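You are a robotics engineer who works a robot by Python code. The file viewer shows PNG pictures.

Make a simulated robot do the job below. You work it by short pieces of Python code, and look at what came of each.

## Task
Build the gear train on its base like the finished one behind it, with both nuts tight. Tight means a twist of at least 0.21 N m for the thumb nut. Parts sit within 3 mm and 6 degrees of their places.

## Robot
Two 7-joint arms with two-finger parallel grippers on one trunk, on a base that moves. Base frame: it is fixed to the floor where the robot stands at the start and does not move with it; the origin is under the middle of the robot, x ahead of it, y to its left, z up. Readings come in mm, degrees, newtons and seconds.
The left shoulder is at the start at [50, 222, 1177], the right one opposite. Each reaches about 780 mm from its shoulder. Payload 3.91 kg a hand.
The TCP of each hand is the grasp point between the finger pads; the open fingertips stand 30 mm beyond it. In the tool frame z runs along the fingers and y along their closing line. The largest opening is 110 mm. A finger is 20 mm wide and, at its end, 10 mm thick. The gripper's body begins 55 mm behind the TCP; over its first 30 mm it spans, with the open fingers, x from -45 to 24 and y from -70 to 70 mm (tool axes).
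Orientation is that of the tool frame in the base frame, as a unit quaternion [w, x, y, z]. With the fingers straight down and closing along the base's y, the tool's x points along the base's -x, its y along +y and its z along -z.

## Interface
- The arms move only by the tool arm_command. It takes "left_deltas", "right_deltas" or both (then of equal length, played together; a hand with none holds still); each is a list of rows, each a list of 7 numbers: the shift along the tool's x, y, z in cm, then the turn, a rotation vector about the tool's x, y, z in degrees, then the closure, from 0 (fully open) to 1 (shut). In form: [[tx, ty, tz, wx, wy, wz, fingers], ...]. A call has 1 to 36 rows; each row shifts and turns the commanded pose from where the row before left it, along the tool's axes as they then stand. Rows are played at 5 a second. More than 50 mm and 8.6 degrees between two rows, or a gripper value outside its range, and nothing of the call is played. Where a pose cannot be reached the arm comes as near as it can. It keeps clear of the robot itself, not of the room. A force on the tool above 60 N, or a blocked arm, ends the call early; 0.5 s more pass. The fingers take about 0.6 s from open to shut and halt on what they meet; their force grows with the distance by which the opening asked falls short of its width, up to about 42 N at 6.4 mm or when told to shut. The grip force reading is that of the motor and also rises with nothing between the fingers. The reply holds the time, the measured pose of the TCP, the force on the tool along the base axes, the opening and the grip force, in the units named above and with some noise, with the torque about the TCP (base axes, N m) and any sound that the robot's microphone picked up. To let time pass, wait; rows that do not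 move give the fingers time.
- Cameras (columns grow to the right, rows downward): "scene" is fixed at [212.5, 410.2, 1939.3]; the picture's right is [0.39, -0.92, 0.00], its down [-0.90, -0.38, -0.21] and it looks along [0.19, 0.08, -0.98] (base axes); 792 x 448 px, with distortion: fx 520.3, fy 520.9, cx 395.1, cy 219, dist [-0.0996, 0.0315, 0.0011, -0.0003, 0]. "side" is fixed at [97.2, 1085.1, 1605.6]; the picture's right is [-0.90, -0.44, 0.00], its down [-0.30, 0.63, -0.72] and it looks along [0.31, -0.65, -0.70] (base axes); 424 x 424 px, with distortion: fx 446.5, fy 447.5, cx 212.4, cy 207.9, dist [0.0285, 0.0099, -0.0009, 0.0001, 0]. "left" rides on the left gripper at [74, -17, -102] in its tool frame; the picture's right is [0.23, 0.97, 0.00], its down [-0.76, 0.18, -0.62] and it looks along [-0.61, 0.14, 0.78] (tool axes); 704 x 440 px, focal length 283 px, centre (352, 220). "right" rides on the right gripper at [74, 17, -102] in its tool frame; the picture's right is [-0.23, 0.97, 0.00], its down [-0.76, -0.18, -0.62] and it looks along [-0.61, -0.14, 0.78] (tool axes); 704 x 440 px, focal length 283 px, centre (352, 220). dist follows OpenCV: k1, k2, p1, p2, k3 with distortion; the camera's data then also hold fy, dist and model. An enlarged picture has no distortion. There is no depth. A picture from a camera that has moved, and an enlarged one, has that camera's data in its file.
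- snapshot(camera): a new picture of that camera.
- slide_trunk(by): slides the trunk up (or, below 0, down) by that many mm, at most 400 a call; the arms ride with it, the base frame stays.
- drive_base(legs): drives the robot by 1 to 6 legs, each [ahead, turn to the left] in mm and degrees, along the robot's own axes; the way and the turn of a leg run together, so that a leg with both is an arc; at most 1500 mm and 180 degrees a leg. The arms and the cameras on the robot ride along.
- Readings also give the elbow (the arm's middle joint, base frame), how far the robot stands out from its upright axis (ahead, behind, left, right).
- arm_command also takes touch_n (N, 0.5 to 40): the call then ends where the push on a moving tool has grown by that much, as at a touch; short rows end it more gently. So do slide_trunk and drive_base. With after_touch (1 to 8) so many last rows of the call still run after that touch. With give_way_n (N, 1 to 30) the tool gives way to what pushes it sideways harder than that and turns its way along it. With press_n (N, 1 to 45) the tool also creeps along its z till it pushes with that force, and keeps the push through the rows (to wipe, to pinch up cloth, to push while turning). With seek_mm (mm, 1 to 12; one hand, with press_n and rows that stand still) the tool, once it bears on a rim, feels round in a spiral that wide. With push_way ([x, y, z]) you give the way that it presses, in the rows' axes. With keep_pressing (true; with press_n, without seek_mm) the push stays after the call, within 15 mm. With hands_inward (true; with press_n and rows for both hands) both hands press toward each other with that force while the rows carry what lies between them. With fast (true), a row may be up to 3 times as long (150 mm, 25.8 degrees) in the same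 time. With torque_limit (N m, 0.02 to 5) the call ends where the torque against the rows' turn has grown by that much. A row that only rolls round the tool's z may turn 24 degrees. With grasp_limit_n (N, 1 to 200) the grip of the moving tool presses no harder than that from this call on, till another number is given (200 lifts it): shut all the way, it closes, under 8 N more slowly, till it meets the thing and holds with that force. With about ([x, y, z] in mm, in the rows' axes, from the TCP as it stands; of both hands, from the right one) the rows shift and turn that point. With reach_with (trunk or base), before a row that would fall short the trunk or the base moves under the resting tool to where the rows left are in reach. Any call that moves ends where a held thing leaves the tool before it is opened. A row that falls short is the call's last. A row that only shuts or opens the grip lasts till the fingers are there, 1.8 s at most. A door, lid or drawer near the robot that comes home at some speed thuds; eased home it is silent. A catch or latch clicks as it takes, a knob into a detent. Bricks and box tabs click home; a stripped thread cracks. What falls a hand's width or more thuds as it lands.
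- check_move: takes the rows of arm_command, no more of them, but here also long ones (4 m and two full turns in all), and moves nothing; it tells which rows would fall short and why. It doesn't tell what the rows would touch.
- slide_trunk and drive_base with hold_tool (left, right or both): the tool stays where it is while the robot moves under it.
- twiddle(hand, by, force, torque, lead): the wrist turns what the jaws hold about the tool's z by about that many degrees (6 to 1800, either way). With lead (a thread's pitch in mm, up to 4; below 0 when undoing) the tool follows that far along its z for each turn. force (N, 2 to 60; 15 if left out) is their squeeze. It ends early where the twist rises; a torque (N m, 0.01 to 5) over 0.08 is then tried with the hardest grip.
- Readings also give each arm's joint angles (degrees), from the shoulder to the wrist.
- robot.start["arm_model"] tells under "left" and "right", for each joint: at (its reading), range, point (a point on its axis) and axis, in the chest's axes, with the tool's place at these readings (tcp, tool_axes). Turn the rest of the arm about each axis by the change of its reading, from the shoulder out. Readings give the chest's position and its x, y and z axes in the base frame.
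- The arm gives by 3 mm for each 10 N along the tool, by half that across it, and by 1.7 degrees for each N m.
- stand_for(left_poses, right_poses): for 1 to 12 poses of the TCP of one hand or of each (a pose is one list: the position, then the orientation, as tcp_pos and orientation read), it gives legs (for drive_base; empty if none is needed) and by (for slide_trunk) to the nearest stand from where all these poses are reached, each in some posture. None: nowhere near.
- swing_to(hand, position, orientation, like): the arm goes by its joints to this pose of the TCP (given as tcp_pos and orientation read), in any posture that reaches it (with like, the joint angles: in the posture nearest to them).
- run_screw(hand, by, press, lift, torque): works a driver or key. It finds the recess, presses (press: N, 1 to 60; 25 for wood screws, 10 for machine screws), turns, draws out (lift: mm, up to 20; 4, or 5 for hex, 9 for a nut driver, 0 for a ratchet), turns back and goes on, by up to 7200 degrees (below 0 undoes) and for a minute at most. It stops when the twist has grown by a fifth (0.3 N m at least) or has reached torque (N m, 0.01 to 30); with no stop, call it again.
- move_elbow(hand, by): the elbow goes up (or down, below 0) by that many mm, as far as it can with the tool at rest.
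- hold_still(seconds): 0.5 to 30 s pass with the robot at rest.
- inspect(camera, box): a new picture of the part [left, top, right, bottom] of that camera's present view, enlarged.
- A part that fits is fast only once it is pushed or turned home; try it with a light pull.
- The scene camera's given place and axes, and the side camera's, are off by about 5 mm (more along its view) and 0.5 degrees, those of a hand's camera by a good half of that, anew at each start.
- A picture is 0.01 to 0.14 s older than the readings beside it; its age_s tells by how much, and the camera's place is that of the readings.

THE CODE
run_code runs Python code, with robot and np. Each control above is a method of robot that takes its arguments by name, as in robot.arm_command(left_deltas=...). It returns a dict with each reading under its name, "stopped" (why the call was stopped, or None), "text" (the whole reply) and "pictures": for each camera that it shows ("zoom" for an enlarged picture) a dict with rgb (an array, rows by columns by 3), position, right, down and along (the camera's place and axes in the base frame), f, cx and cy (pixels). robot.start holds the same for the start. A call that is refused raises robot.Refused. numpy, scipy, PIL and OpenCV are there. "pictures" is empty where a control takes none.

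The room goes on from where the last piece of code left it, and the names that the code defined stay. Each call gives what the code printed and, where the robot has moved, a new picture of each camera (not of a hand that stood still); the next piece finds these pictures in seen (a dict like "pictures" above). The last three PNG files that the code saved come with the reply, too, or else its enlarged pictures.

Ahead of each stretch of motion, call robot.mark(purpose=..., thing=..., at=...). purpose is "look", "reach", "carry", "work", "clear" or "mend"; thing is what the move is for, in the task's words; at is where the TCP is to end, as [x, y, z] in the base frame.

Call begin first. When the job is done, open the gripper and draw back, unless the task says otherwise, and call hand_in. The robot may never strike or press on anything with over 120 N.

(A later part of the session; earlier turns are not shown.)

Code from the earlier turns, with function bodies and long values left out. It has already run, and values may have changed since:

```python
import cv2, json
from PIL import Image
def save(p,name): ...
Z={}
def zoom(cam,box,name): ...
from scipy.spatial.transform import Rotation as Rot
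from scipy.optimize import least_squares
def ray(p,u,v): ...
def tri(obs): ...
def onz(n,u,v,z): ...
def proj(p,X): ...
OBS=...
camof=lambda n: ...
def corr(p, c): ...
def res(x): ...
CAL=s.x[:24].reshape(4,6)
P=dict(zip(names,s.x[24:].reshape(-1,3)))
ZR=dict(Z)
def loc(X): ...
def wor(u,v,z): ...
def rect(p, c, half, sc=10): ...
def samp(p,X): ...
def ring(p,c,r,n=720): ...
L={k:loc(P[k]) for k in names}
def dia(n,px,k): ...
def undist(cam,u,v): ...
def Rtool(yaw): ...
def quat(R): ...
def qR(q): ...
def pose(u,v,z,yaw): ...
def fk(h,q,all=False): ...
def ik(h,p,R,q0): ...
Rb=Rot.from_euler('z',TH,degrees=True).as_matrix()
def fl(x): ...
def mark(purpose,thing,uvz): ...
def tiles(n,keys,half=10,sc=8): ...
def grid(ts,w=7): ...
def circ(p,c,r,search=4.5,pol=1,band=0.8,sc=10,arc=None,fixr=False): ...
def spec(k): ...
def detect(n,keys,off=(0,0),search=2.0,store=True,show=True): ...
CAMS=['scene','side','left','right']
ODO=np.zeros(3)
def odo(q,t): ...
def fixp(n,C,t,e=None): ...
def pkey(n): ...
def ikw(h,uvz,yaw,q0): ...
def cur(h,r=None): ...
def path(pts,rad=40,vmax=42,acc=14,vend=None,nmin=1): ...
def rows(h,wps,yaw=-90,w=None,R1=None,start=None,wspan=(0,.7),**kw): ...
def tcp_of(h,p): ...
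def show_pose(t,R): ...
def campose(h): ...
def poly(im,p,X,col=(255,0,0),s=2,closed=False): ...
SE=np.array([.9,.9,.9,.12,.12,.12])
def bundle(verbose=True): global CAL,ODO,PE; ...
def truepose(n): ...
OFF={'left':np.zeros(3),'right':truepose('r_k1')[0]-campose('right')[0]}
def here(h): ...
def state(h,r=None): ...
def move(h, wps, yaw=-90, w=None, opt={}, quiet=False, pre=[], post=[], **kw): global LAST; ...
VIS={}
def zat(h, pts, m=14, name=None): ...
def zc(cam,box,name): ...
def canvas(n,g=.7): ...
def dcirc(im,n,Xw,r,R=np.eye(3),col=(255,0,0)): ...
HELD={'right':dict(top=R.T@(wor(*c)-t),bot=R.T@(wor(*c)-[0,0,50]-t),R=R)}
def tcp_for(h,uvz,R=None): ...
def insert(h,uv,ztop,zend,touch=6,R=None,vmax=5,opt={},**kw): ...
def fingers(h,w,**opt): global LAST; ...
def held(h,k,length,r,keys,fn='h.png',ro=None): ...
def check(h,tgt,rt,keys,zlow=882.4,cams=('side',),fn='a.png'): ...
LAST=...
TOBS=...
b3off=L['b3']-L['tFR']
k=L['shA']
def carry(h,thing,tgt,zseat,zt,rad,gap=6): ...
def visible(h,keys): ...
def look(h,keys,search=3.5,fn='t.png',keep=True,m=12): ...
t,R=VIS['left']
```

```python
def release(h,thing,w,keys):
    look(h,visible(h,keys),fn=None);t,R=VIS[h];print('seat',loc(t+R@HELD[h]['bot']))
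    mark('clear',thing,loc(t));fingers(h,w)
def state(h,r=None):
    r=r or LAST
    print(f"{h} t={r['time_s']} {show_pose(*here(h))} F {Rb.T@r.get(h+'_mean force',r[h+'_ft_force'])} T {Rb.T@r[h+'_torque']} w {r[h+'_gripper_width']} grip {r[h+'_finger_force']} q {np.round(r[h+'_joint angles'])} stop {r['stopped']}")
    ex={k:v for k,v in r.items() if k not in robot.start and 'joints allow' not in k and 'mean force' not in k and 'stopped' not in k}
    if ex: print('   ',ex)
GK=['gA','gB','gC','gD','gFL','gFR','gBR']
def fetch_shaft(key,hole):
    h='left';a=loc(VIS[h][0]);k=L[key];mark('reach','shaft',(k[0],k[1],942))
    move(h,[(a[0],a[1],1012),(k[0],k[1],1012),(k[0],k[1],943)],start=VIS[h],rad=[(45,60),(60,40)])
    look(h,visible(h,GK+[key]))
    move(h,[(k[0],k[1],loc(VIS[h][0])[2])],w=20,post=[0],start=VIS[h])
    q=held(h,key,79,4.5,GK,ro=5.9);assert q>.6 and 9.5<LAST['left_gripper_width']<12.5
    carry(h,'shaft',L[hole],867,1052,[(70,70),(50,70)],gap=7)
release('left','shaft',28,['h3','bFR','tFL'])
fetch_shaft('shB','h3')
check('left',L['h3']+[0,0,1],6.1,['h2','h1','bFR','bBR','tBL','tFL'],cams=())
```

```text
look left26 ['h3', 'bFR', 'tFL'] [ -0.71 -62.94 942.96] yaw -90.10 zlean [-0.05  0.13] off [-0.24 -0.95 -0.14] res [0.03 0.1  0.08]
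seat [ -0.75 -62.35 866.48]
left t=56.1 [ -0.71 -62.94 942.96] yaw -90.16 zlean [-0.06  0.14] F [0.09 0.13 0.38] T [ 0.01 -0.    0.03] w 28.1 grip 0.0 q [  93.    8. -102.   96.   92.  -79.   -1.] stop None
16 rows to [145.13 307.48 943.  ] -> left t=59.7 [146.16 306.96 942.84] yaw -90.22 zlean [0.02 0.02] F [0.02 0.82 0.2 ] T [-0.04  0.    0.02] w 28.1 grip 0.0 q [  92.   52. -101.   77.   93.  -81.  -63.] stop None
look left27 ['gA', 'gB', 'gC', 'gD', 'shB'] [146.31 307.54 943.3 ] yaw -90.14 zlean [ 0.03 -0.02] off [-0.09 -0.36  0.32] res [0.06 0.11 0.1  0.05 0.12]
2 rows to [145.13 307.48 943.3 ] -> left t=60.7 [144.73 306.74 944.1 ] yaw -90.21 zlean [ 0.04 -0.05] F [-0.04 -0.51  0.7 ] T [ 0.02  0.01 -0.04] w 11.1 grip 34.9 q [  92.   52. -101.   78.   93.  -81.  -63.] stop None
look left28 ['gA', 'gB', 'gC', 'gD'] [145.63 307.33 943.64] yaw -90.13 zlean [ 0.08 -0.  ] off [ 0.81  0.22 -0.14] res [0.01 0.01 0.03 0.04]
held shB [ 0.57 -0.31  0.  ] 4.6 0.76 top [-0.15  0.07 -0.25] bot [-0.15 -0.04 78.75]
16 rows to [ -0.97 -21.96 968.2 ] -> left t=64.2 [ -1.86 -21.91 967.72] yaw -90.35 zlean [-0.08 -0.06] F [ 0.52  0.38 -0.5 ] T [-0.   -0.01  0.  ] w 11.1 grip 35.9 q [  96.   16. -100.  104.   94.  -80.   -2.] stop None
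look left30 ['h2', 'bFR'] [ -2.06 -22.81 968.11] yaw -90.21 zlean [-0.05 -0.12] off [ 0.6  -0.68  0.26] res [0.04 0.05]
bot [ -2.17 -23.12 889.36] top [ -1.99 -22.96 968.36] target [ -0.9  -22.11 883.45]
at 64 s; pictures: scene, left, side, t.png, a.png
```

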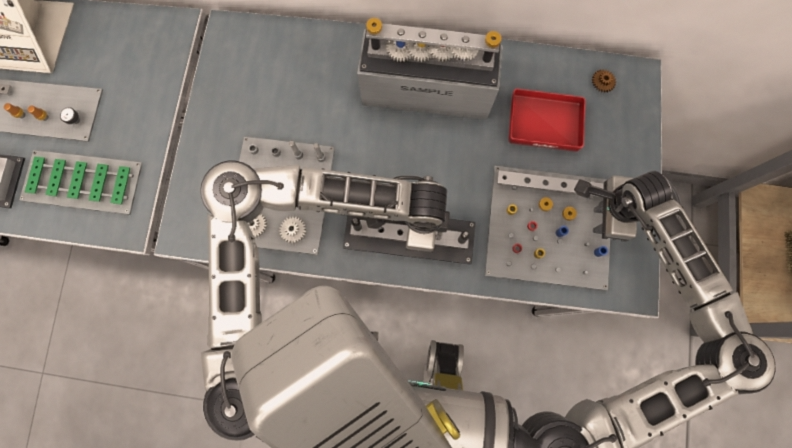

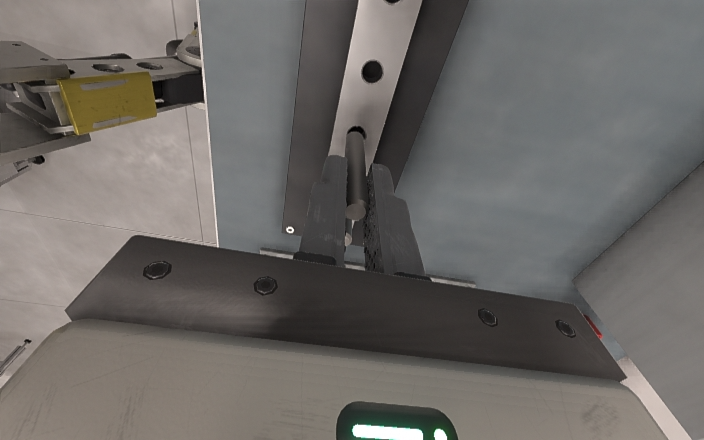

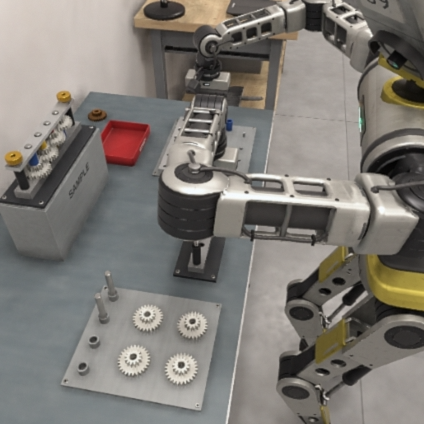

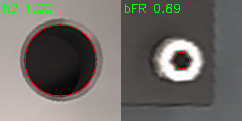

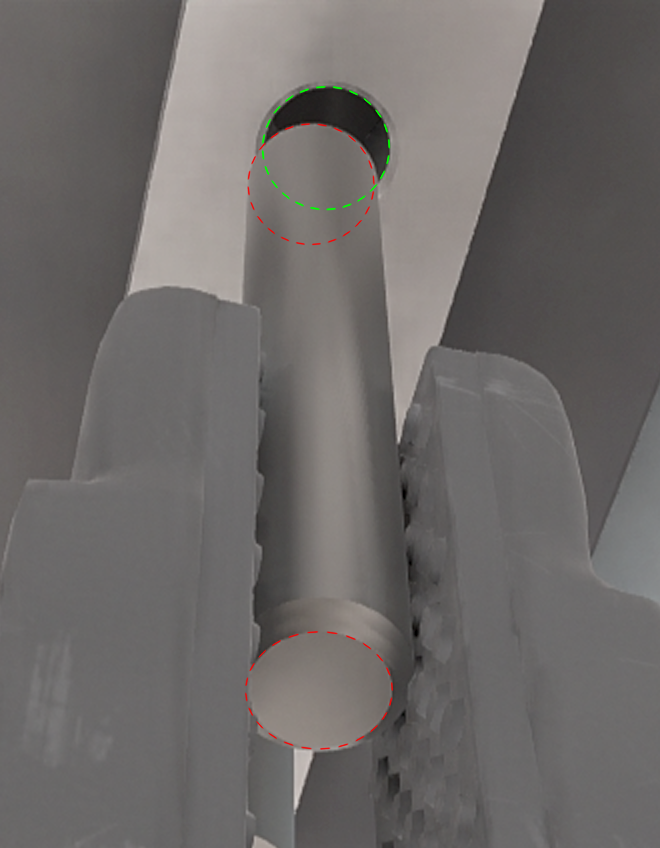

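```python
def botz(h): t,R=here(h);return (t+R@HELD[h]['bot'])[2]
def fetch_shaft(key,hole):
    h='left';a=loc(VIS[h][0]);k=L[key];mark('reach','shaft',(k[0],k[1],943))
    move(h,[(a[0],a[1],1012),(k[0]-.6,k[1],1012),(k[0]-.6,k[1],943)],start=VIS[h],rad=[(45,60),(60,40)],post=[0])
    q=held(h,key,79,4.5,GK,ro=5.9);assert q>.6 and 9.5<LAST['left_gripper_width']<12.5
    carry(h,'shaft',L[hole],867,1052,[(70,70),(40,70)],gap=7)
insert('left',L['h3'][:2],883,863,touch=8,vmax=3);assert botz('left')<868.5
release('left','shaft',28,['h2','bFR'])
fetch_shaft('shC','h2')
check('left',L['h2']+[0,0,1],6.1,['h1','bFR','bBR','bFL','bBL'],cams=())
```

```text
10 rows to [ -0.97 -21.96 941.75] -> left t=66.4 [  0.38 -22.08 944.7 ] yaw -90.25 zlean [ 0.13 -0.47] F [-0.24 -0.87  7.  ] T [-0.09  0.04  0.01] w 11.1 grip 35.1 q [  94.   16. -102.  103.   91.  -78.   -2.] stop None
bottom now [  0.52 -22.87 865.96]
look left32 ['h2', 'bFR'] [ -0.79 -22.   944.82] yaw -90.19 zlean [ 0.1  -0.53] off [-0.56 -0.6   0.37] res [0.03 0.03]
seat [ -0.69 -22.87 866.08]
left t=67.4 [ -0.86 -21.83 944.75] yaw -90.22 zlean [ 0.1 -0.5] F [-0.03 -0.25  0.41] T [-0.01 -0.02 -0.02] w 28.0 grip 0.0 q [  94.   16. -102.  103.   91.  -78.   -2.] stop None
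15 rows to [144.45 257.47 943.  ] -> left t=71.5 [144.12 258.77 942.94] yaw -89.76 zlean [-0.01  0.42] F [ 0.91  0.68 -0.6 ] T [-0.   -0.16  0.01] w 11.1 grip 36.0 q [  92.   47. -102.   81.   93.  -81.  -55.] stop None
look left33 ['gB', 'gD', 'gFR'] [144.36 259.64 942.34] yaw -89.72 zlean [0.04 0.48] off [-0.33  0.27 -0.22] res [0.01 0.06 0.06]
held shC [-0.63 -0.37  0.  ] 4.62 0.68 top [-2.54  0.05 -1.59] bot [-3.2  -0.01 77.41]
15 rows to [ -0.85  20.08 966.88] -> left t=74.9 [ -3.38  20.36 966.32] yaw -89.77 zlean [-0.06  0.42] F [ 0.04 -0.22 -0.7 ] T [-0.02 -0.05  0.  ] w 11.1 grip 34.9 q [  97.   24. -101.  109.   93.  -80.   -4.] stop None
look left35 ['h1'] [ -2.51  18.92 966.88] yaw -89.77 zlean [-0.04  0.36] off [ 0.53 -1.18  0.34] res [0.02]
bot [ -2.55  16.2  889.45] top [ -2.45  16.37 968.45] target [ -0.79  17.53 883.44]
at 75 s; pictures: scene, left, side, t.png, a.png
```

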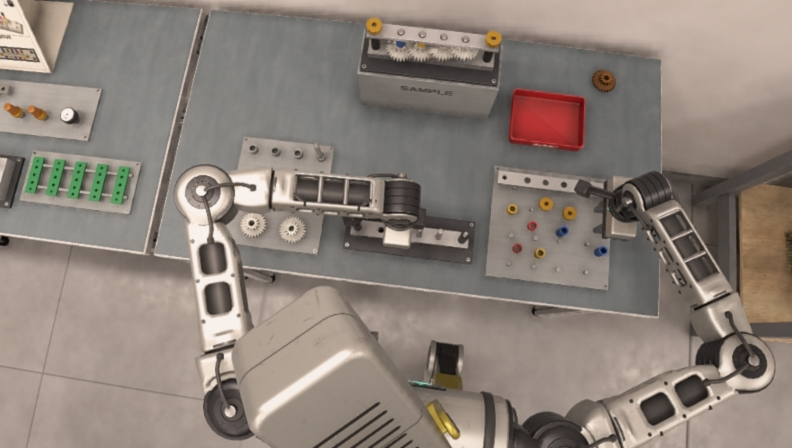

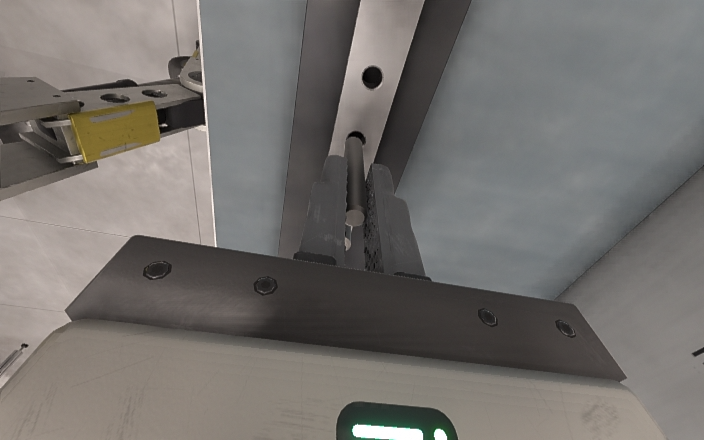

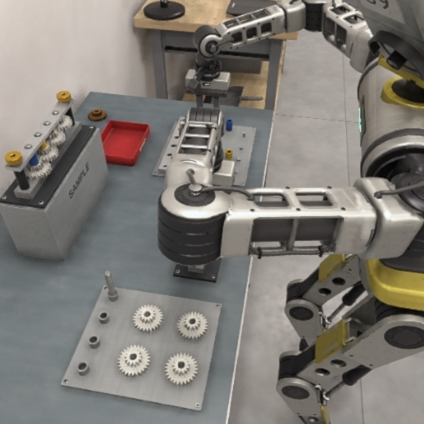

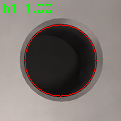

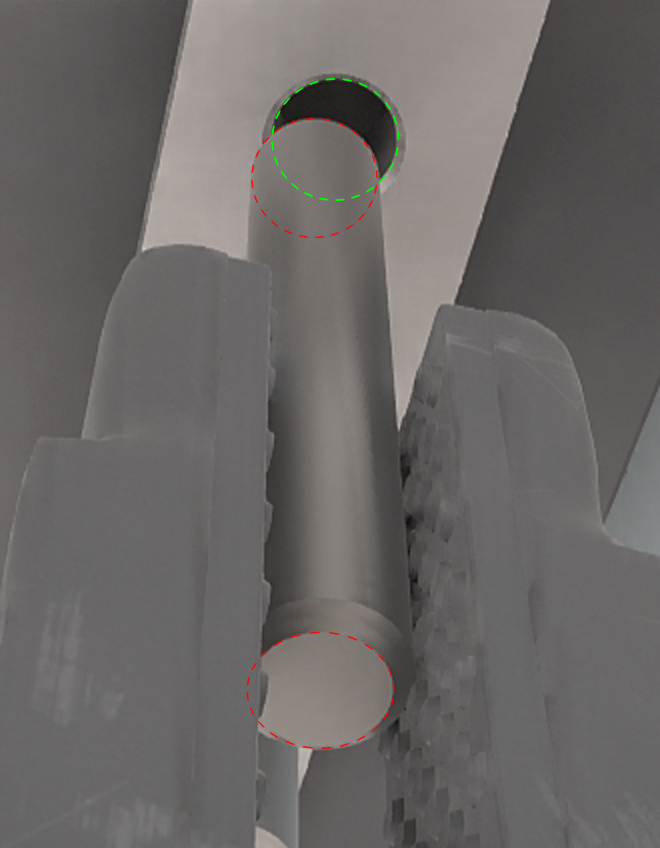

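```python
insert('left',L['h2'][:2],883,863,touch=8,vmax=3);assert botz('left')<868.5
release('left','shaft',28,['h1'])
fetch_shaft('shD','h1')
check('left',L['h1']+[0,0,1],6.1,['sLt','bFL','bBL'],cams=())
```

```text
10 rows to [ -0.85  20.08 940.44] -> left t=77.6 [ -1.52  19.39 944.23] yaw -89.78 zlean [-0.06 -0.09] F [ 0.94 -2.96  0.4 ] T [-0.17 -0.07 -0.01] w 11.1 grip 35.5 q [  94.   24. -103.  109.   90.  -78.   -4.] stop stopped in row 10 (left hand): the force on the tool changed by as much as was asked; the commanded pose now lies on the row's line, as far along as the tool got
bottom now [ -1.59  16.07 866.82]
look left37 ['h1'] [ -0.74  20.39 944.1 ] yaw -89.77 zlean [-0.  -0.1] off [ 1.31 -0.18  0.21] res [0.02]
seat [ -0.74  17.05 866.69]
left t=78.1 [ -0.59  21.89 944.7 ] yaw -89.76 zlean [-0.14  0.44] F [ 0.32 -0.89  0.13] T [-0.   -0.01 -0.02] w 28.0 grip 0.1 q [  94.   24. -104.  109.   90.  -78.   -4.] stop None
13 rows to [144.26 207.54 943.  ] -> left t=82.1 [145.1  208.95 945.51] yaw -89.81 zlean [0.13 0.89] F [-0.08 -0.29  0.3 ] T [ 0.02  0.   -0.01] w 11.0 grip 28.5 q [  92.   41. -102.   82.   92.  -80.  -48.] stop None
look left38 ['gB', 'gFR'] [144.68 208.18 945.34] yaw -89.78 zlean [0.16 0.84] off [ 0.88 -0.96  0.04] res [0.02 0.  ]
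held shD [-0.12  0.1   0.  ] 4.56 0.67 top [-0.56  0.06  1.41] bot [-1.72 -0.18 80.4 ]
13 rows to [ -0.76  57.66 969.85] -> left t=85.1 [ -0.8   58.93 970.6 ] yaw -89.82 zlean [0.1  0.92] F [ 0.32  0.02 -0.7 ] T [-0.01  0.01  0.  ] w 11.0 grip 27.6 q [  97.   31. -102.  113.   92.  -81.   -7.] stop None
look left40 ['bBL'] [ -1.08  58.22 970.88] yaw -89.84 zlean [0.14 0.83] off [ 0.6  -1.66  0.32] res [0.02]
bot [ -1.06  57.66 890.46] top [ -1.02  57.68 969.46] target [ -0.7   57.12 883.43]
at 85 s; pictures: scene, left, side, t.png, a.png
```

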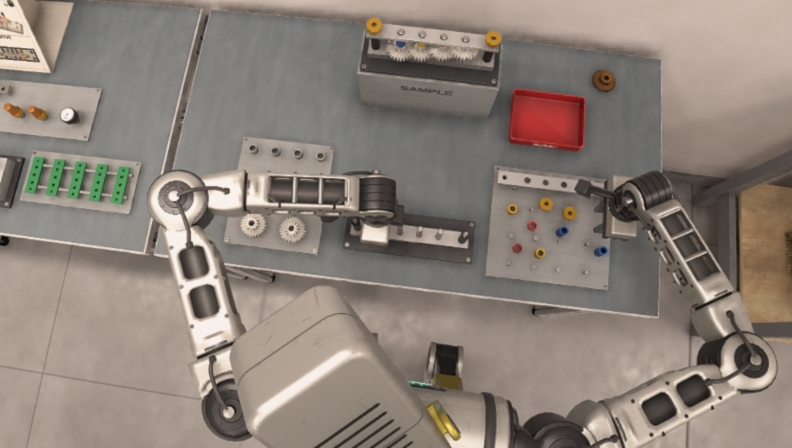

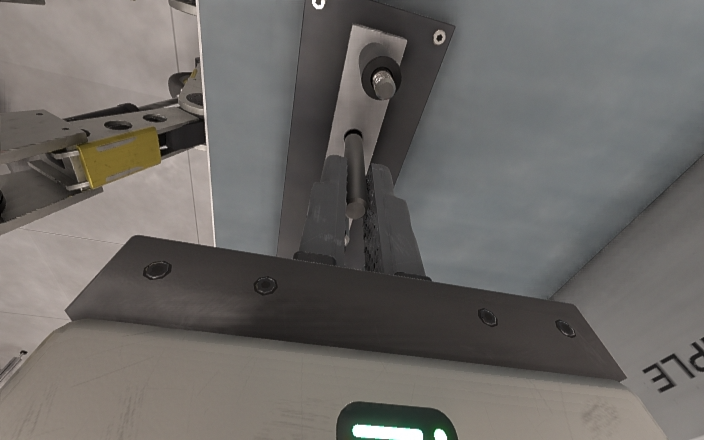

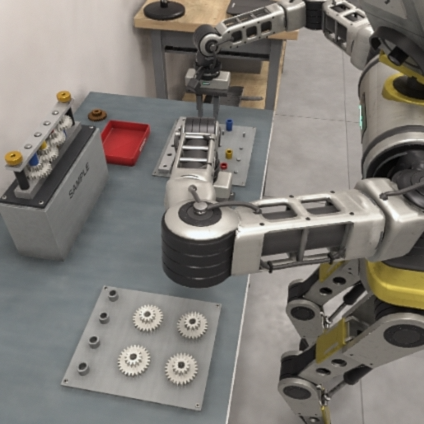

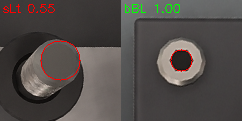

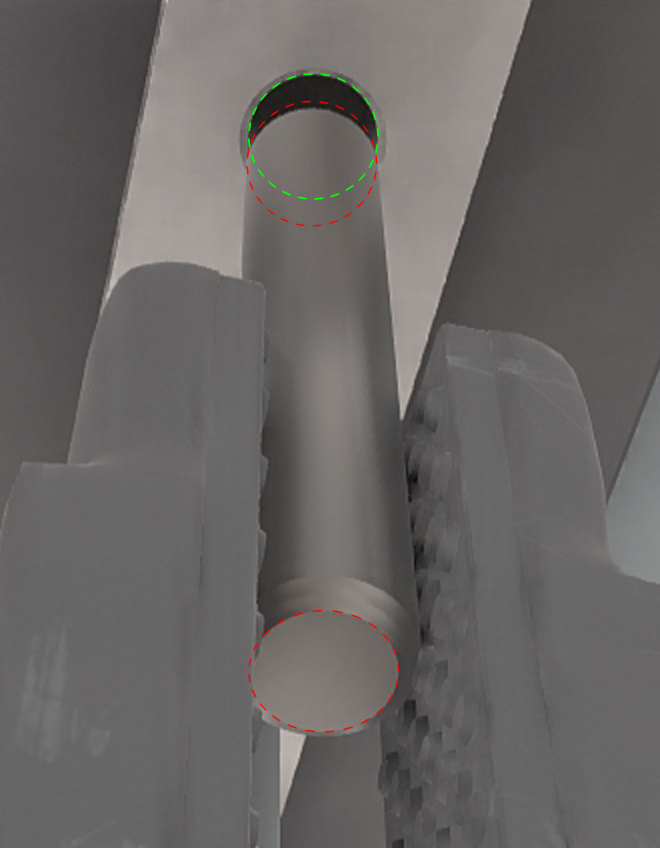

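```python
def release(h,thing,w,keys):
    mark('clear',thing,loc(here(h)[0]));fingers(h,w);look(h,visible(h,keys),fn=None)
insert('left',L['h1'][:2],883,863,touch=8,vmax=3);assert botz('left')<868.5
release('left','shaft',28,['bFL','bBL','sLt'])
h='left';a=loc(VIS[h][0]);k=L['gD'];mark('reach','gear',(k[0],k[1],896))
move(h,[(a[0],a[1],1008),(k[0],k[1],1008),(k[0],k[1],926)],start=VIS[h],rad=[(35,40),(70,70)],w=68)
look(h,visible(h,GK))
zc('scene',[340,195,480,275],'s_base2');save(Z['s_base2'],'a.png')
```

```text
11 rows to [ -0.76  57.66 943.42] -> left t=88.0 [ -0.48  57.79 947.93] yaw -89.77 zlean [0.18 0.9 ] F [-0.19 -0.67  0.1 ] T [ 0.   -0.02  0.  ] w 11.0 grip 27.9 q [  96.   31. -105.  113.   90.  -78.   -6.] stop stopped in row 11 (left hand): the force on the tool changed by as much as was asked; the commanded pose now lies on the row's line, as far along as the tool got
bottom now [ -0.39  57.33 867.51]
left t=88.6 [ -0.51  57.78 947.92] yaw -89.76 zlean [0.16 0.9 ] F [-0.11  0.03  0.44] T [ 0.02 -0.06  0.02] w 28.1 grip 0.0 q [  96.   31. -105.  113.   90.  -78.   -6.] stop None
look left42 ['bBL'] [ -0.8   57.79 947.85] yaw -89.79 zlean [0.18 0.82] off [ 0.31 -1.66  0.25] res [0.02]
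11 rows to [-20.19 242.97 926.  ] -> left t=91.1 [-19.83 242.97 924.38] yaw -89.83 zlean [-0.3   0.06] F [-0.27 -0.24 -0.3 ] T [0.01 0.02 0.02] w 68.2 grip 0.1 q [  94.   68. -108.  123.   83.  -77.  -32.] stop None
drop gBR [0.21 0.37 0.13 0.14 0.4 ]
look left43 ['gA', 'gB', 'gD', 'gFR'] [-19.86 243.29 924.82] yaw -89.81 zlean [-0.2   0.03] off [ 0.27 -1.34  0.69] res [0.04 0.08 0.07 0.09]
at 91 s; pictures: scene, left, side, t.png, a.png
```

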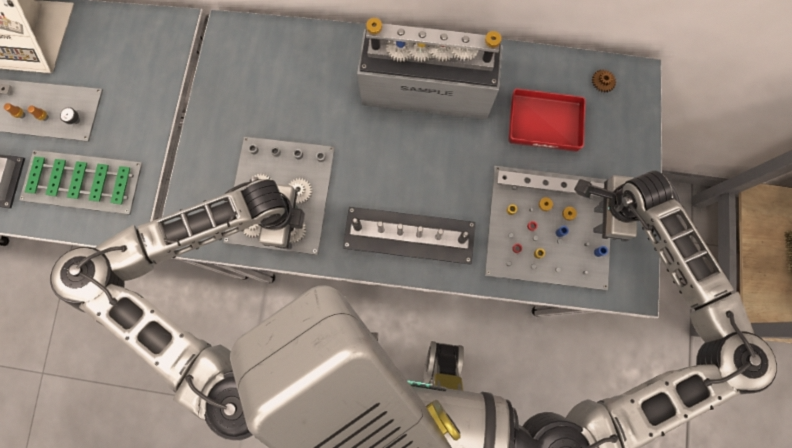

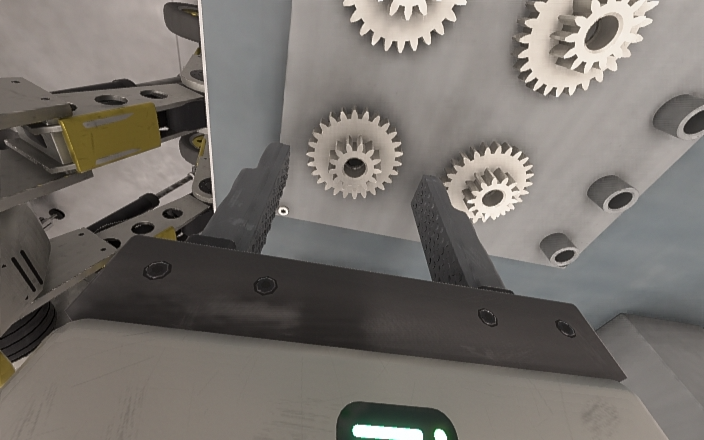

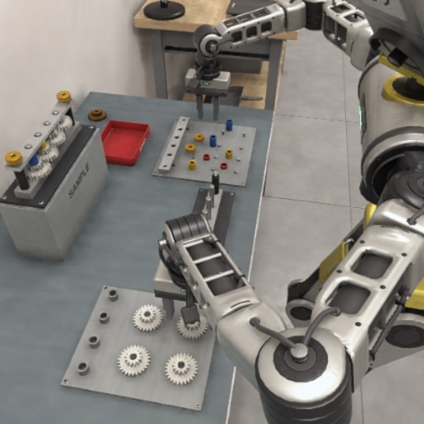

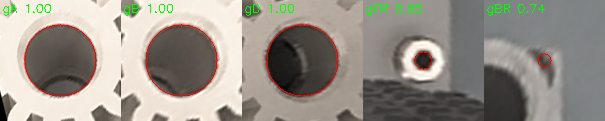

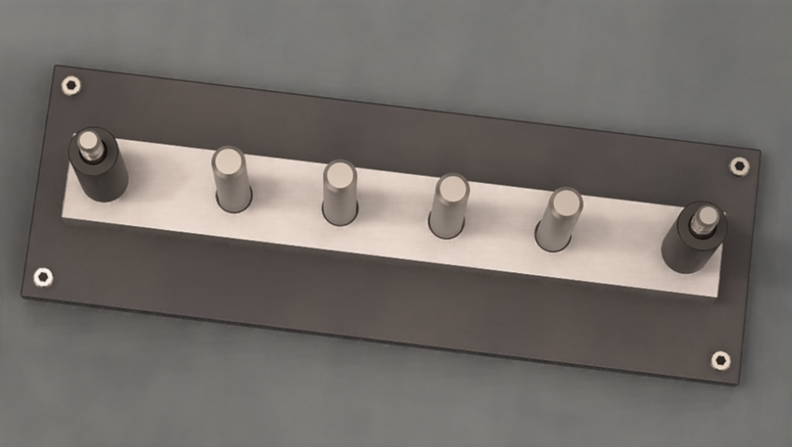

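```python
zc('side',[170,165,250,245],'d_base2')
for i in range(1,5):
    c0=np.r_[L[f'h{i}'][:2],945.7];c,rr,q=circ('s_base2',c0,4.5,1.5,0);c2,rr2,q2=circ('d_base2',c0,4.5,1.5,0);print(i,c-c0,round(rr,2),round(q,2),c2-c0,round(rr2,2),round(q2,2))
    L[f'sh{i}']=c;P[f'sh{i}']=wor(*c)
TK=['b1','b3','n1','n2','r1','r2','y1','y2','tFR','tFL','pR','p4','p3','p2','p1','pL']
h='right';look(h,visible(h,['b1','n2','tFR','pR','p4']))
n=zat('scene',[L['b3']],40);c,rr,q=circ(n,L['b3'],6.1,3);print(c-L['b3'],q);assert abs(c-L['b3']).max()<1
a=loc(VIS[h][0]);k=L['b3'];mark('reach','blue spacer',(k[0],k[1],904))
move(h,[(k[0],k[1],a[2]),(k[0],k[1],904)],start=VIS[h],rad=[(14,12)],post=[0],acc=10)
TK.remove('b3')
q=held(h,'b3',29.4,6.15,TK,ro=9.4);assert q>.6 and 16<LAST['right_gripper_width']<20
carry(h,'blue spacer',L['sh4'],883,1015,[(80,100),(25,18)],gap=7)
check(h,L['sh4'],5.9,['sh3','sh2','bFR','bBR','y2','pL'],cams=('side',))
```

```text
1 [ 0.09 -0.07  0.  ] 4.57 1.0 [-0.89 -1.18  0.  ] 4.52 0.34
2 [0.01 0.1  0.  ] 4.57 1.0 [ 0.27 -0.88  0.  ] 4.62 0.64
3 [0.06 0.06 0.  ] 4.57 1.0 [ 0.3  -0.97  0.  ] 4.61 0.58
4 [-0.11 -0.2   0.  ] 4.55 1.0 [-0.02 -1.29  0.  ] 4.58 0.65
look right44 ['b1', 'n2', 'tFR', 'pR', 'p4'] [  67.74 -383.46  939.91] yaw -90.04 zlean [-0.14 -0.18] off [-0.58 -0.75  0.11] res [0.08 0.16 0.02 0.03 0.06]
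[-0.14 -0.1   0.  ] 0.9560439560439561
8 rows to [   9.83 -402.17  904.  ] -> right t=93.6 [   8.19 -402.37  903.99] yaw -90.05 zlean [-0.17 -0.18] F [-0.26  0.18 -0.1 ] T [ 0.05 -0.    0.02] w 17.7 grip 26.7 q [  86.   73. -102.  104.  -95.   75.  -60.] stop None
look right46 ['tFR', 'pR'] [   9.53 -401.81  903.81] yaw -90.01 zlean [-0.14 -0.19] off [ 0.76 -0.19 -0.07] res [0.01 0.01]
held b3 [-0.47 -0.11  0.  ] 6.21 0.96 top [-0.44 -0.16  9.43] bot [-0.35 -0.08 38.83]
15 rows to [ -0.86 -61.43 991.53] -> right t=96.9 [ -0.37 -62.14 992.41] yaw -90.06 zlean [-0.22 -0.17] F [ 0.42  0.4  -0.2 ] T [ 0.05 -0.04  0.  ] w 17.7 grip 26.2 q [ 96.  22. -96. 107. -86.  85.  -7.] stop None
look right48 ['sh3', 'bBR', 'pL'] [ -0.83 -61.06 993.01] yaw -90.06 zlean [-0.23 -0.21] off [0.31 0.89 0.52] res [0.05 0.07 0.03]
bot [ -1.07 -61.55 954.18] top [ -1.02 -61.54 983.58] target [ -1.04 -61.9  945.7 ]
at 97 s; pictures: scene, right, side, t.png, a.png
```

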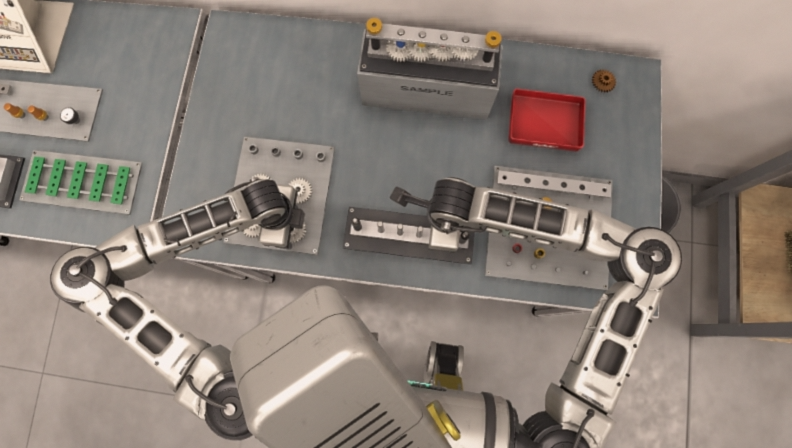

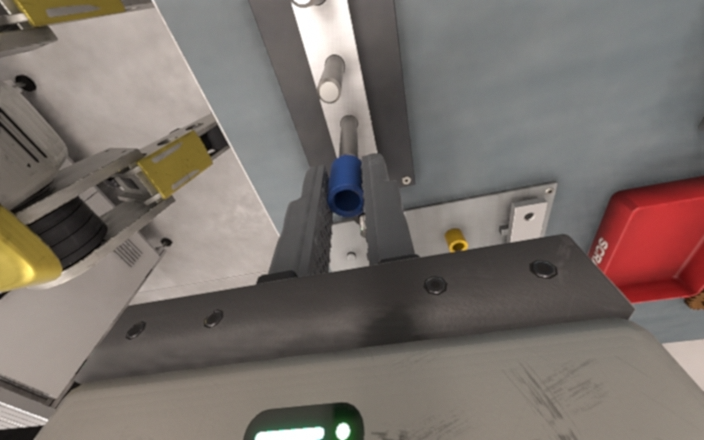

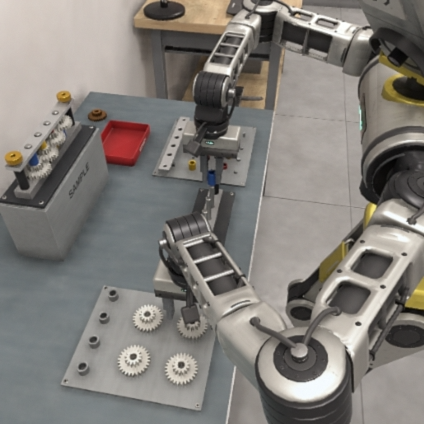

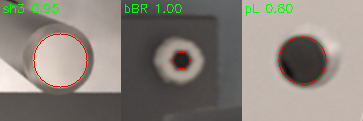

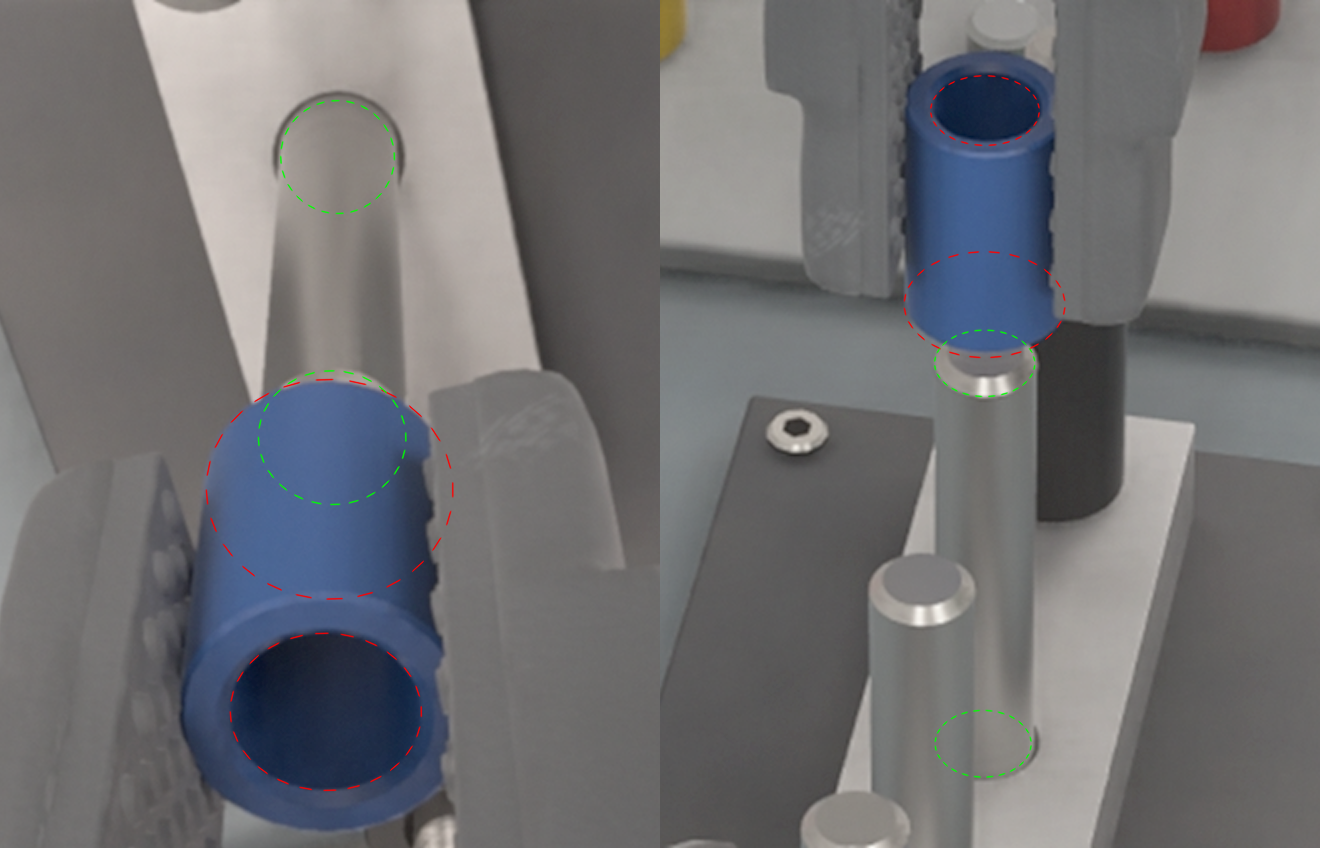

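```python
for i in range(1,5): L[f'sh{i}']=np.r_[L[f'h{i}'][:2],946.5];P[f'sh{i}']=wor(*L[f'sh{i}'])
def reach(h,thing,key,zg,zh,zt=1005,yaw=-90,w=None,rad=[(22,30),(60,60)]):
    a=loc(VIS[h][0]);k=L[key];mark('reach',thing,(k[0],k[1],zg))
    return move(h,[(a[0],a[1],zt),(k[0],k[1],zt),(k[0],k[1],zh)],start=VIS[h],rad=rad,yaw=yaw,w=w)
h='right'
insert(h,L['sh4'][:2],946.5,879.5);assert botz(h)<885
release(h,'blue spacer',28,['sh3','bFR','bBR','tBL'])
reach(h,'yellow spacer','y1',902.5,926)
look(h,visible(h,TK))
```

```text
17 rows to [ -0.76 -61.23 918.33] -> right t=101.0 [ -1.15 -61.4  921.66] yaw -90.09 zlean [0.19 0.01] F [-0.18 -0.26 -0.3 ] T [-0.01  0.01  0.01] w 17.7 grip 26.4 q [  88.   22. -101.  106.  -95.   79.   -7.] stop stopped in row 17 (right hand): the force on the tool changed by as much as was asked; the commanded pose now lies on the row's line, as far along as the tool got
bottom now [ -1.11 -61.74 882.83]
right t=101.6 [ -1.67 -62.07 922.45] yaw -90.04 zlean [0.25 0.  ] F [-0.09  0.25 -0.07] T [0.02 0.04 0.02] w 27.8 grip 0.0 q [  88.   22. -101.  106.  -95.   79.   -7.] stop None
look right51 ['sh3'] [ -0.6  -62.79 921.51] yaw -90.03 zlean [0.28 0.01] off [ 1.37  0.16 -0.41] res [0.02]
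13 rows to [  -9.01 -274.56  926.  ] -> right t=104.5 [  -7.39 -274.28  924.76] yaw -89.90 zlean [-0.21 -0.01] F [-0.18  0.47 -0.8 ] T [ 0.02 -0.04  0.04] w 27.8 grip 0.0 q [  88.   61. -100.  118.  -97.   80.  -34.] stop None
look right52 ['b1', 'n1', 'n2', 'y1', 'p3', 'p2'] [  -8.88 -274.59  926.01] yaw -89.96 zlean [-0.16 -0.02] off [-0.11 -0.15  0.84] res [0.03 0.06 0.08 0.04 0.05 0.05]
at 105 s; pictures: scene, right, side, t.png
```

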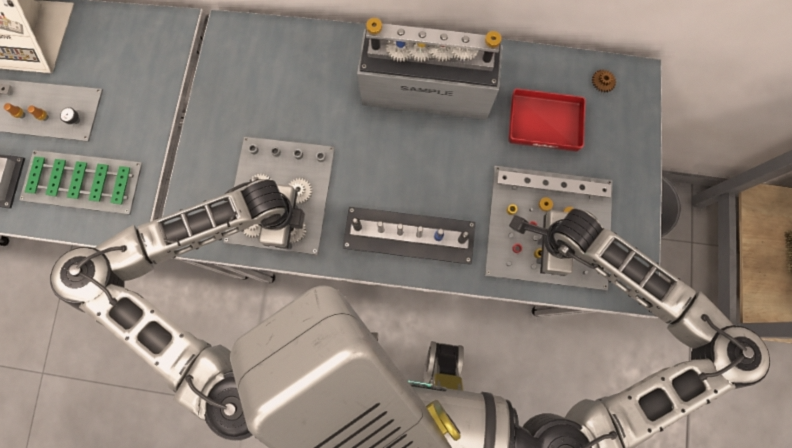

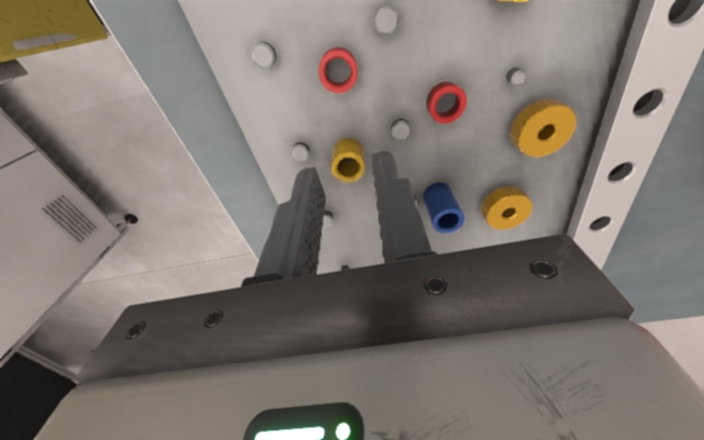

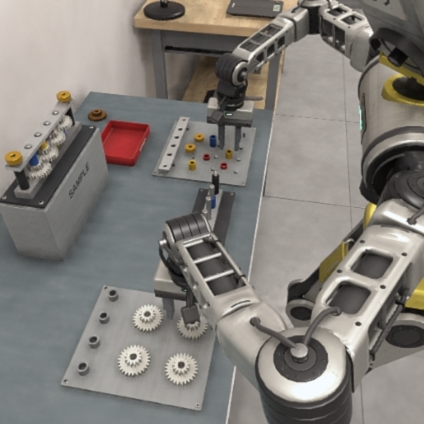

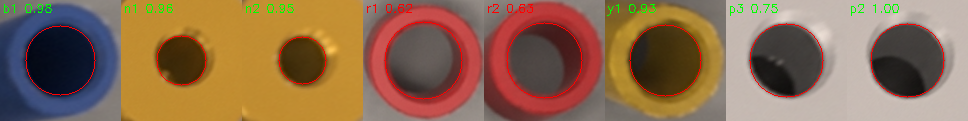

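```python
_rect=rect
_circ=circ
def circ(p,c,r,search=4.5,pol=1,**kw):
    # the red spacers are told from the tray by the red channel
    global rect
    red=kw.pop('red',None)
    if red is None: red=min(np.linalg.norm(np.array(c)-L[k]) for k in('r1','r2'))<3
    if red: rect=lambda *a,**k:_rect(*a,**k)[...,:1]
    try: return _circ(p,c,r,search,pol,**kw)
    finally: rect=_rect
k=L['y1'];TK.remove('y1')
move(h,[(k[0],k[1],902.5)],start=VIS[h],post=[0],acc=10)
q=held(h,'y1',19.4,6.15,TK,ro=9.4);assert q>.6 and 16<LAST['right_gripper_width']<20
carry(h,'yellow spacer',L['sh3'],883,1012,[(70,70),(25,18)],gap=6)
check(h,L['sh3'],5.9,['sh2','sh1','bFR','bBR','tBL'],cams=('side',))
```

```text
5 rows to [  -9.01 -274.56  902.5 ] -> right t=106.7 [ -10.37 -274.04  903.04] yaw -89.93 zlean [-0.2  -0.11] F [ 0.46 -0.23  0.  ] T [ 0.04 -0.    0.03] w 17.6 grip 25.2 q [  86.   60. -103.  117.  -99.   76.  -34.] stop None
look right53 ['n1', 'r1', 'r2', 'p3'] [  -8.67 -274.03  902.5 ] yaw -89.98 zlean [-0.18 -0.08] off [ 1.59 -0.14  0.3 ] res [0.04 0.09 0.18 0.06]
held y1 [0.13 0.03 0.  ] 6.22 1.0 top [-0.47 -0.15 18.07] bot [-0.45 -0.09 37.47]
13 rows to [ -0.7  -21.61 989.97] -> right t=109.7 [ -0.3  -21.9  990.79] yaw -90.00 zlean [-0.16 -0.11] F [-0.03 -0.1  -0.1 ] T [0.03 0.02 0.01] w 17.6 grip 24.7 q [ 95.  15. -95. 102. -86.  85.  -5.] stop None
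look right55 ['sh2', 'bFR', 'tBL'] [ -1.17 -21.44 991.1 ] yaw -89.92 zlean [-0.23 -0.08] off [0.72 0.32 0.61] res [0.05 0.07 0.05]
bot [ -1.4  -21.94 953.63] top [ -1.39 -21.94 973.03] target [ -0.9  -22.11 946.5 ]
at 110 s; pictures: scene, right, side, t.png, a.png
```

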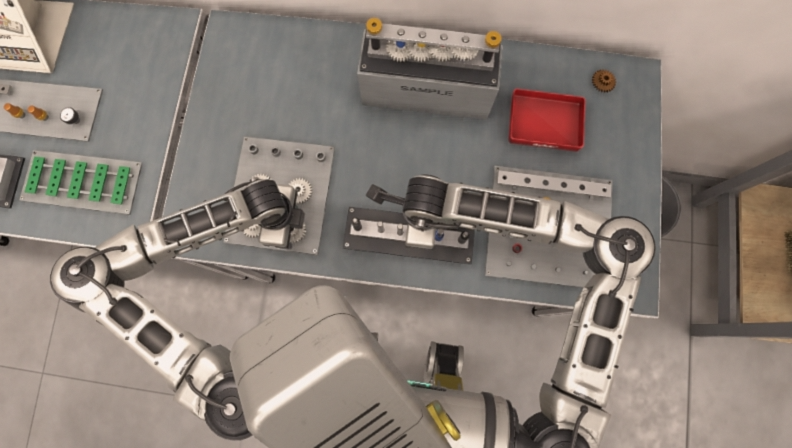

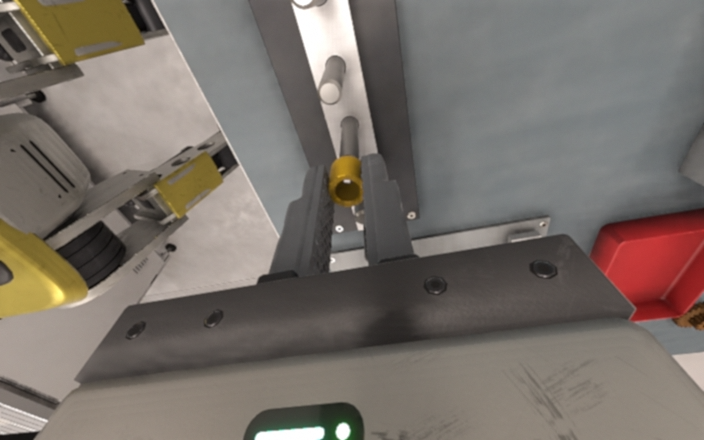

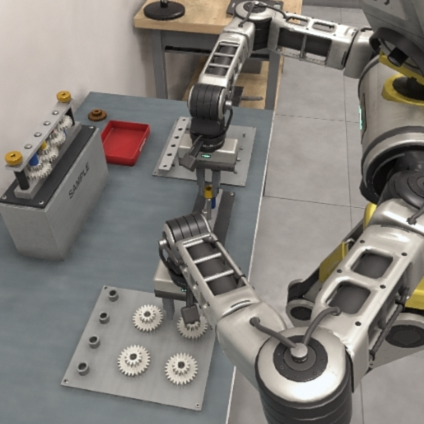

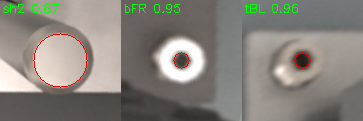

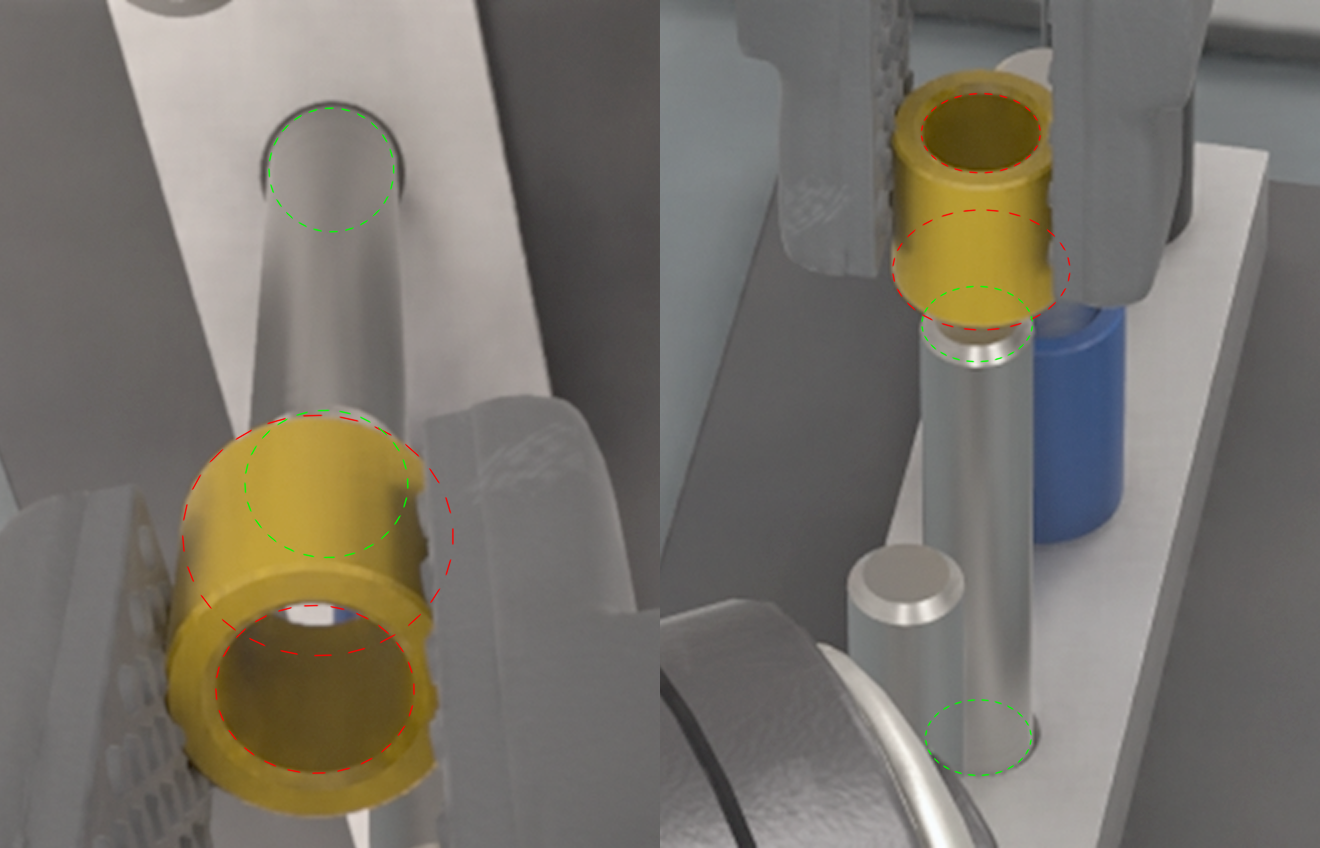

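```python
insert(h,L['sh3'][:2],946.5,879.5);assert botz(h)<885
release(h,'yellow spacer',28,['sh2','bFR','bBR','tBL'])
reach(h,'red spacer','r1',896.5,916,yaw=-110,zt=1008)
look(h,visible(h,TK))
```

```text
17 rows to [ -0.7  -21.61 916.97] -> right t=113.8 [  0.78 -20.98 920.75] yaw -89.95 zlean [-0.16 -0.07] F [-0.05 -0.19 -0.3 ] T [-0.01 -0.01  0.  ] w 17.6 grip 25.4 q [  88.   14. -101.  100.  -94.   79.   -5.] stop stopped in row 17 (right hand): the force on the tool changed by as much as was asked; the commanded pose now lies on the row's line, as far along as the tool got
bottom now [  0.59 -21.47 883.28]
right t=114.4 [  0.79 -20.98 920.75] yaw -89.95 zlean [-0.16 -0.07] F [ 0.21 -0.54  0.01] T [-0.01 -0.02 -0.01] w 28.4 grip 0.1 q [  88.   14. -101.  100.  -94.   79.   -5.] stop None
look right58 ['sh2'] [ -0.45 -21.29 920.27] yaw -89.95 zlean [-0.17 -0.07] off [-0.52  0.01  0.13] res [0.01]
13 rows to [  -2.9  -228.63  916.  ] -> right t=117.4 [  -4.05 -228.42  915.32] yaw -109.97 zlean [-0.09  0.16] F [ 0.19 -0.05  0.3 ] T [-0.01  0.    0.05] w 28.4 grip 0.0 q [  86.   53. -101.  117.  -98.   78.   -7.] stop None
look right59 ['n1', 'r1', 'r2', 'y2', 'tFL', 'p2'] [  -3.05 -229.47  915.41] yaw -109.95 zlean [-0.06  0.11] off [ 0.48 -1.04  0.22] res [0.06 0.22 0.15 0.08 0.09 0.06]
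at 117 s; pictures: scene, right, side, t.png
```

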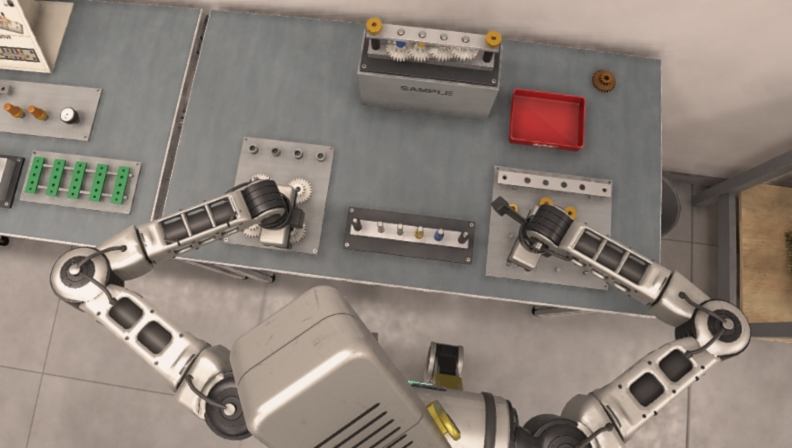

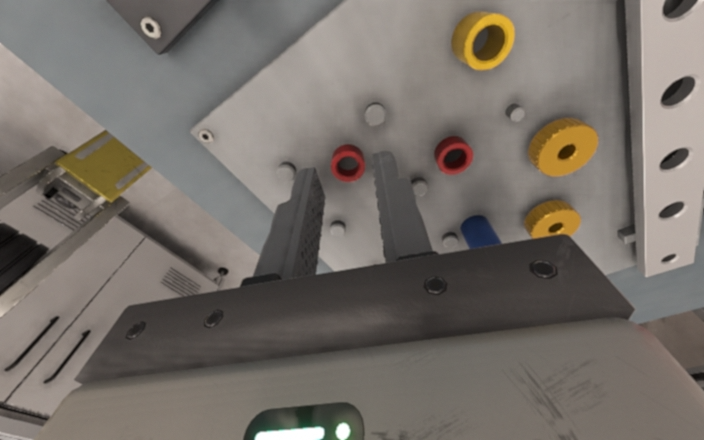

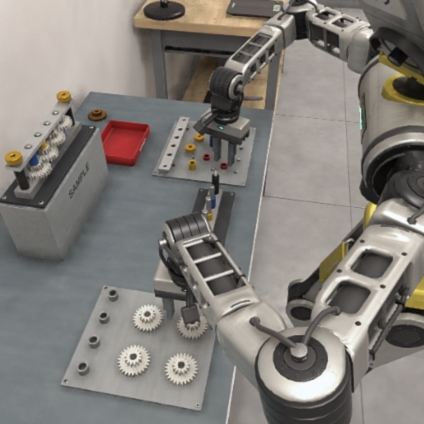

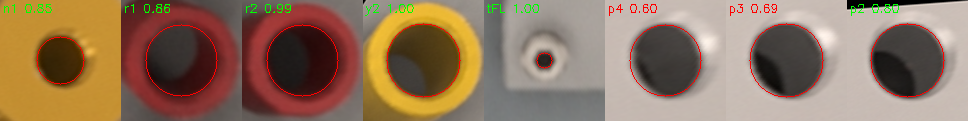

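```python
def Rz(a): return Rot.from_euler('z',a,degrees=True).as_matrix()
k=L['r1'];TK.remove('r1')
move(h,[(k[0],k[1],896.8)],start=VIS[h],post=[0],acc=8,yaw=-110)
q=held(h,'r1',9.5,6.15,TK,ro=9.4);assert q>.5 and 15<LAST['right_gripper_width']<20
HELD[h]['R']=Rz(20)@HELD[h]['R']
carry(h,'red spacer',L['sh2'],883,1005,[(60,60),(25,18)],gap=6)
check(h,L['sh2'],5.9,['sh1','bFR','bBR','tBL'],cams=('side',))
```

```text
5 rows to [  -2.9  -228.63  896.8 ] -> right t=119.1 [  -2.34 -229.45  896.65] yaw -109.96 zlean [-0.05 -0.08] F [ 0.45  0.5  -0.2 ] T [ 0.03 -0.02  0.03] w 17.8 grip 28.4 q [  84.   52. -102.  116. -101.   77.   -7.] stop None
look right60 ['n1', 'r2', 'y2', 'tFL'] [  -3.14 -228.33  896.69] yaw -109.97 zlean [-0.09 -0.03] off [-0.33  0.07  0.27] res [0.03 0.11 0.06 0.04]
held r1 [-0.54 -0.18  0.  ] 6.19 0.82 top [-0.53 -0.08 22.11] bot [-0.52 -0.07 31.61]
13 rows to [ -0.67  18.08 984.11] -> right t=122.1 [ -2.05  18.49 984.44] yaw -90.42 zlean [ 0.35 -0.14] F [-0.51  0.04  0.  ] T [-0.03 -0.01  0.02] w 17.8 grip 28.0 q [ 94.   7. -95.  96. -87.  85.  -3.] stop None
look right62 ['sh1'] [ -0.32  18.49 983.95] yaw -90.41 zlean [ 0.41 -0.13] off [ 1.4   0.07 -0.22] res [0.02]
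bot [ -0.17  17.89 952.34] top [ -0.25  17.9  961.84] target [ -0.79  17.53 946.5 ]
at 122 s; pictures: scene, right, side, t.png, a.png
```

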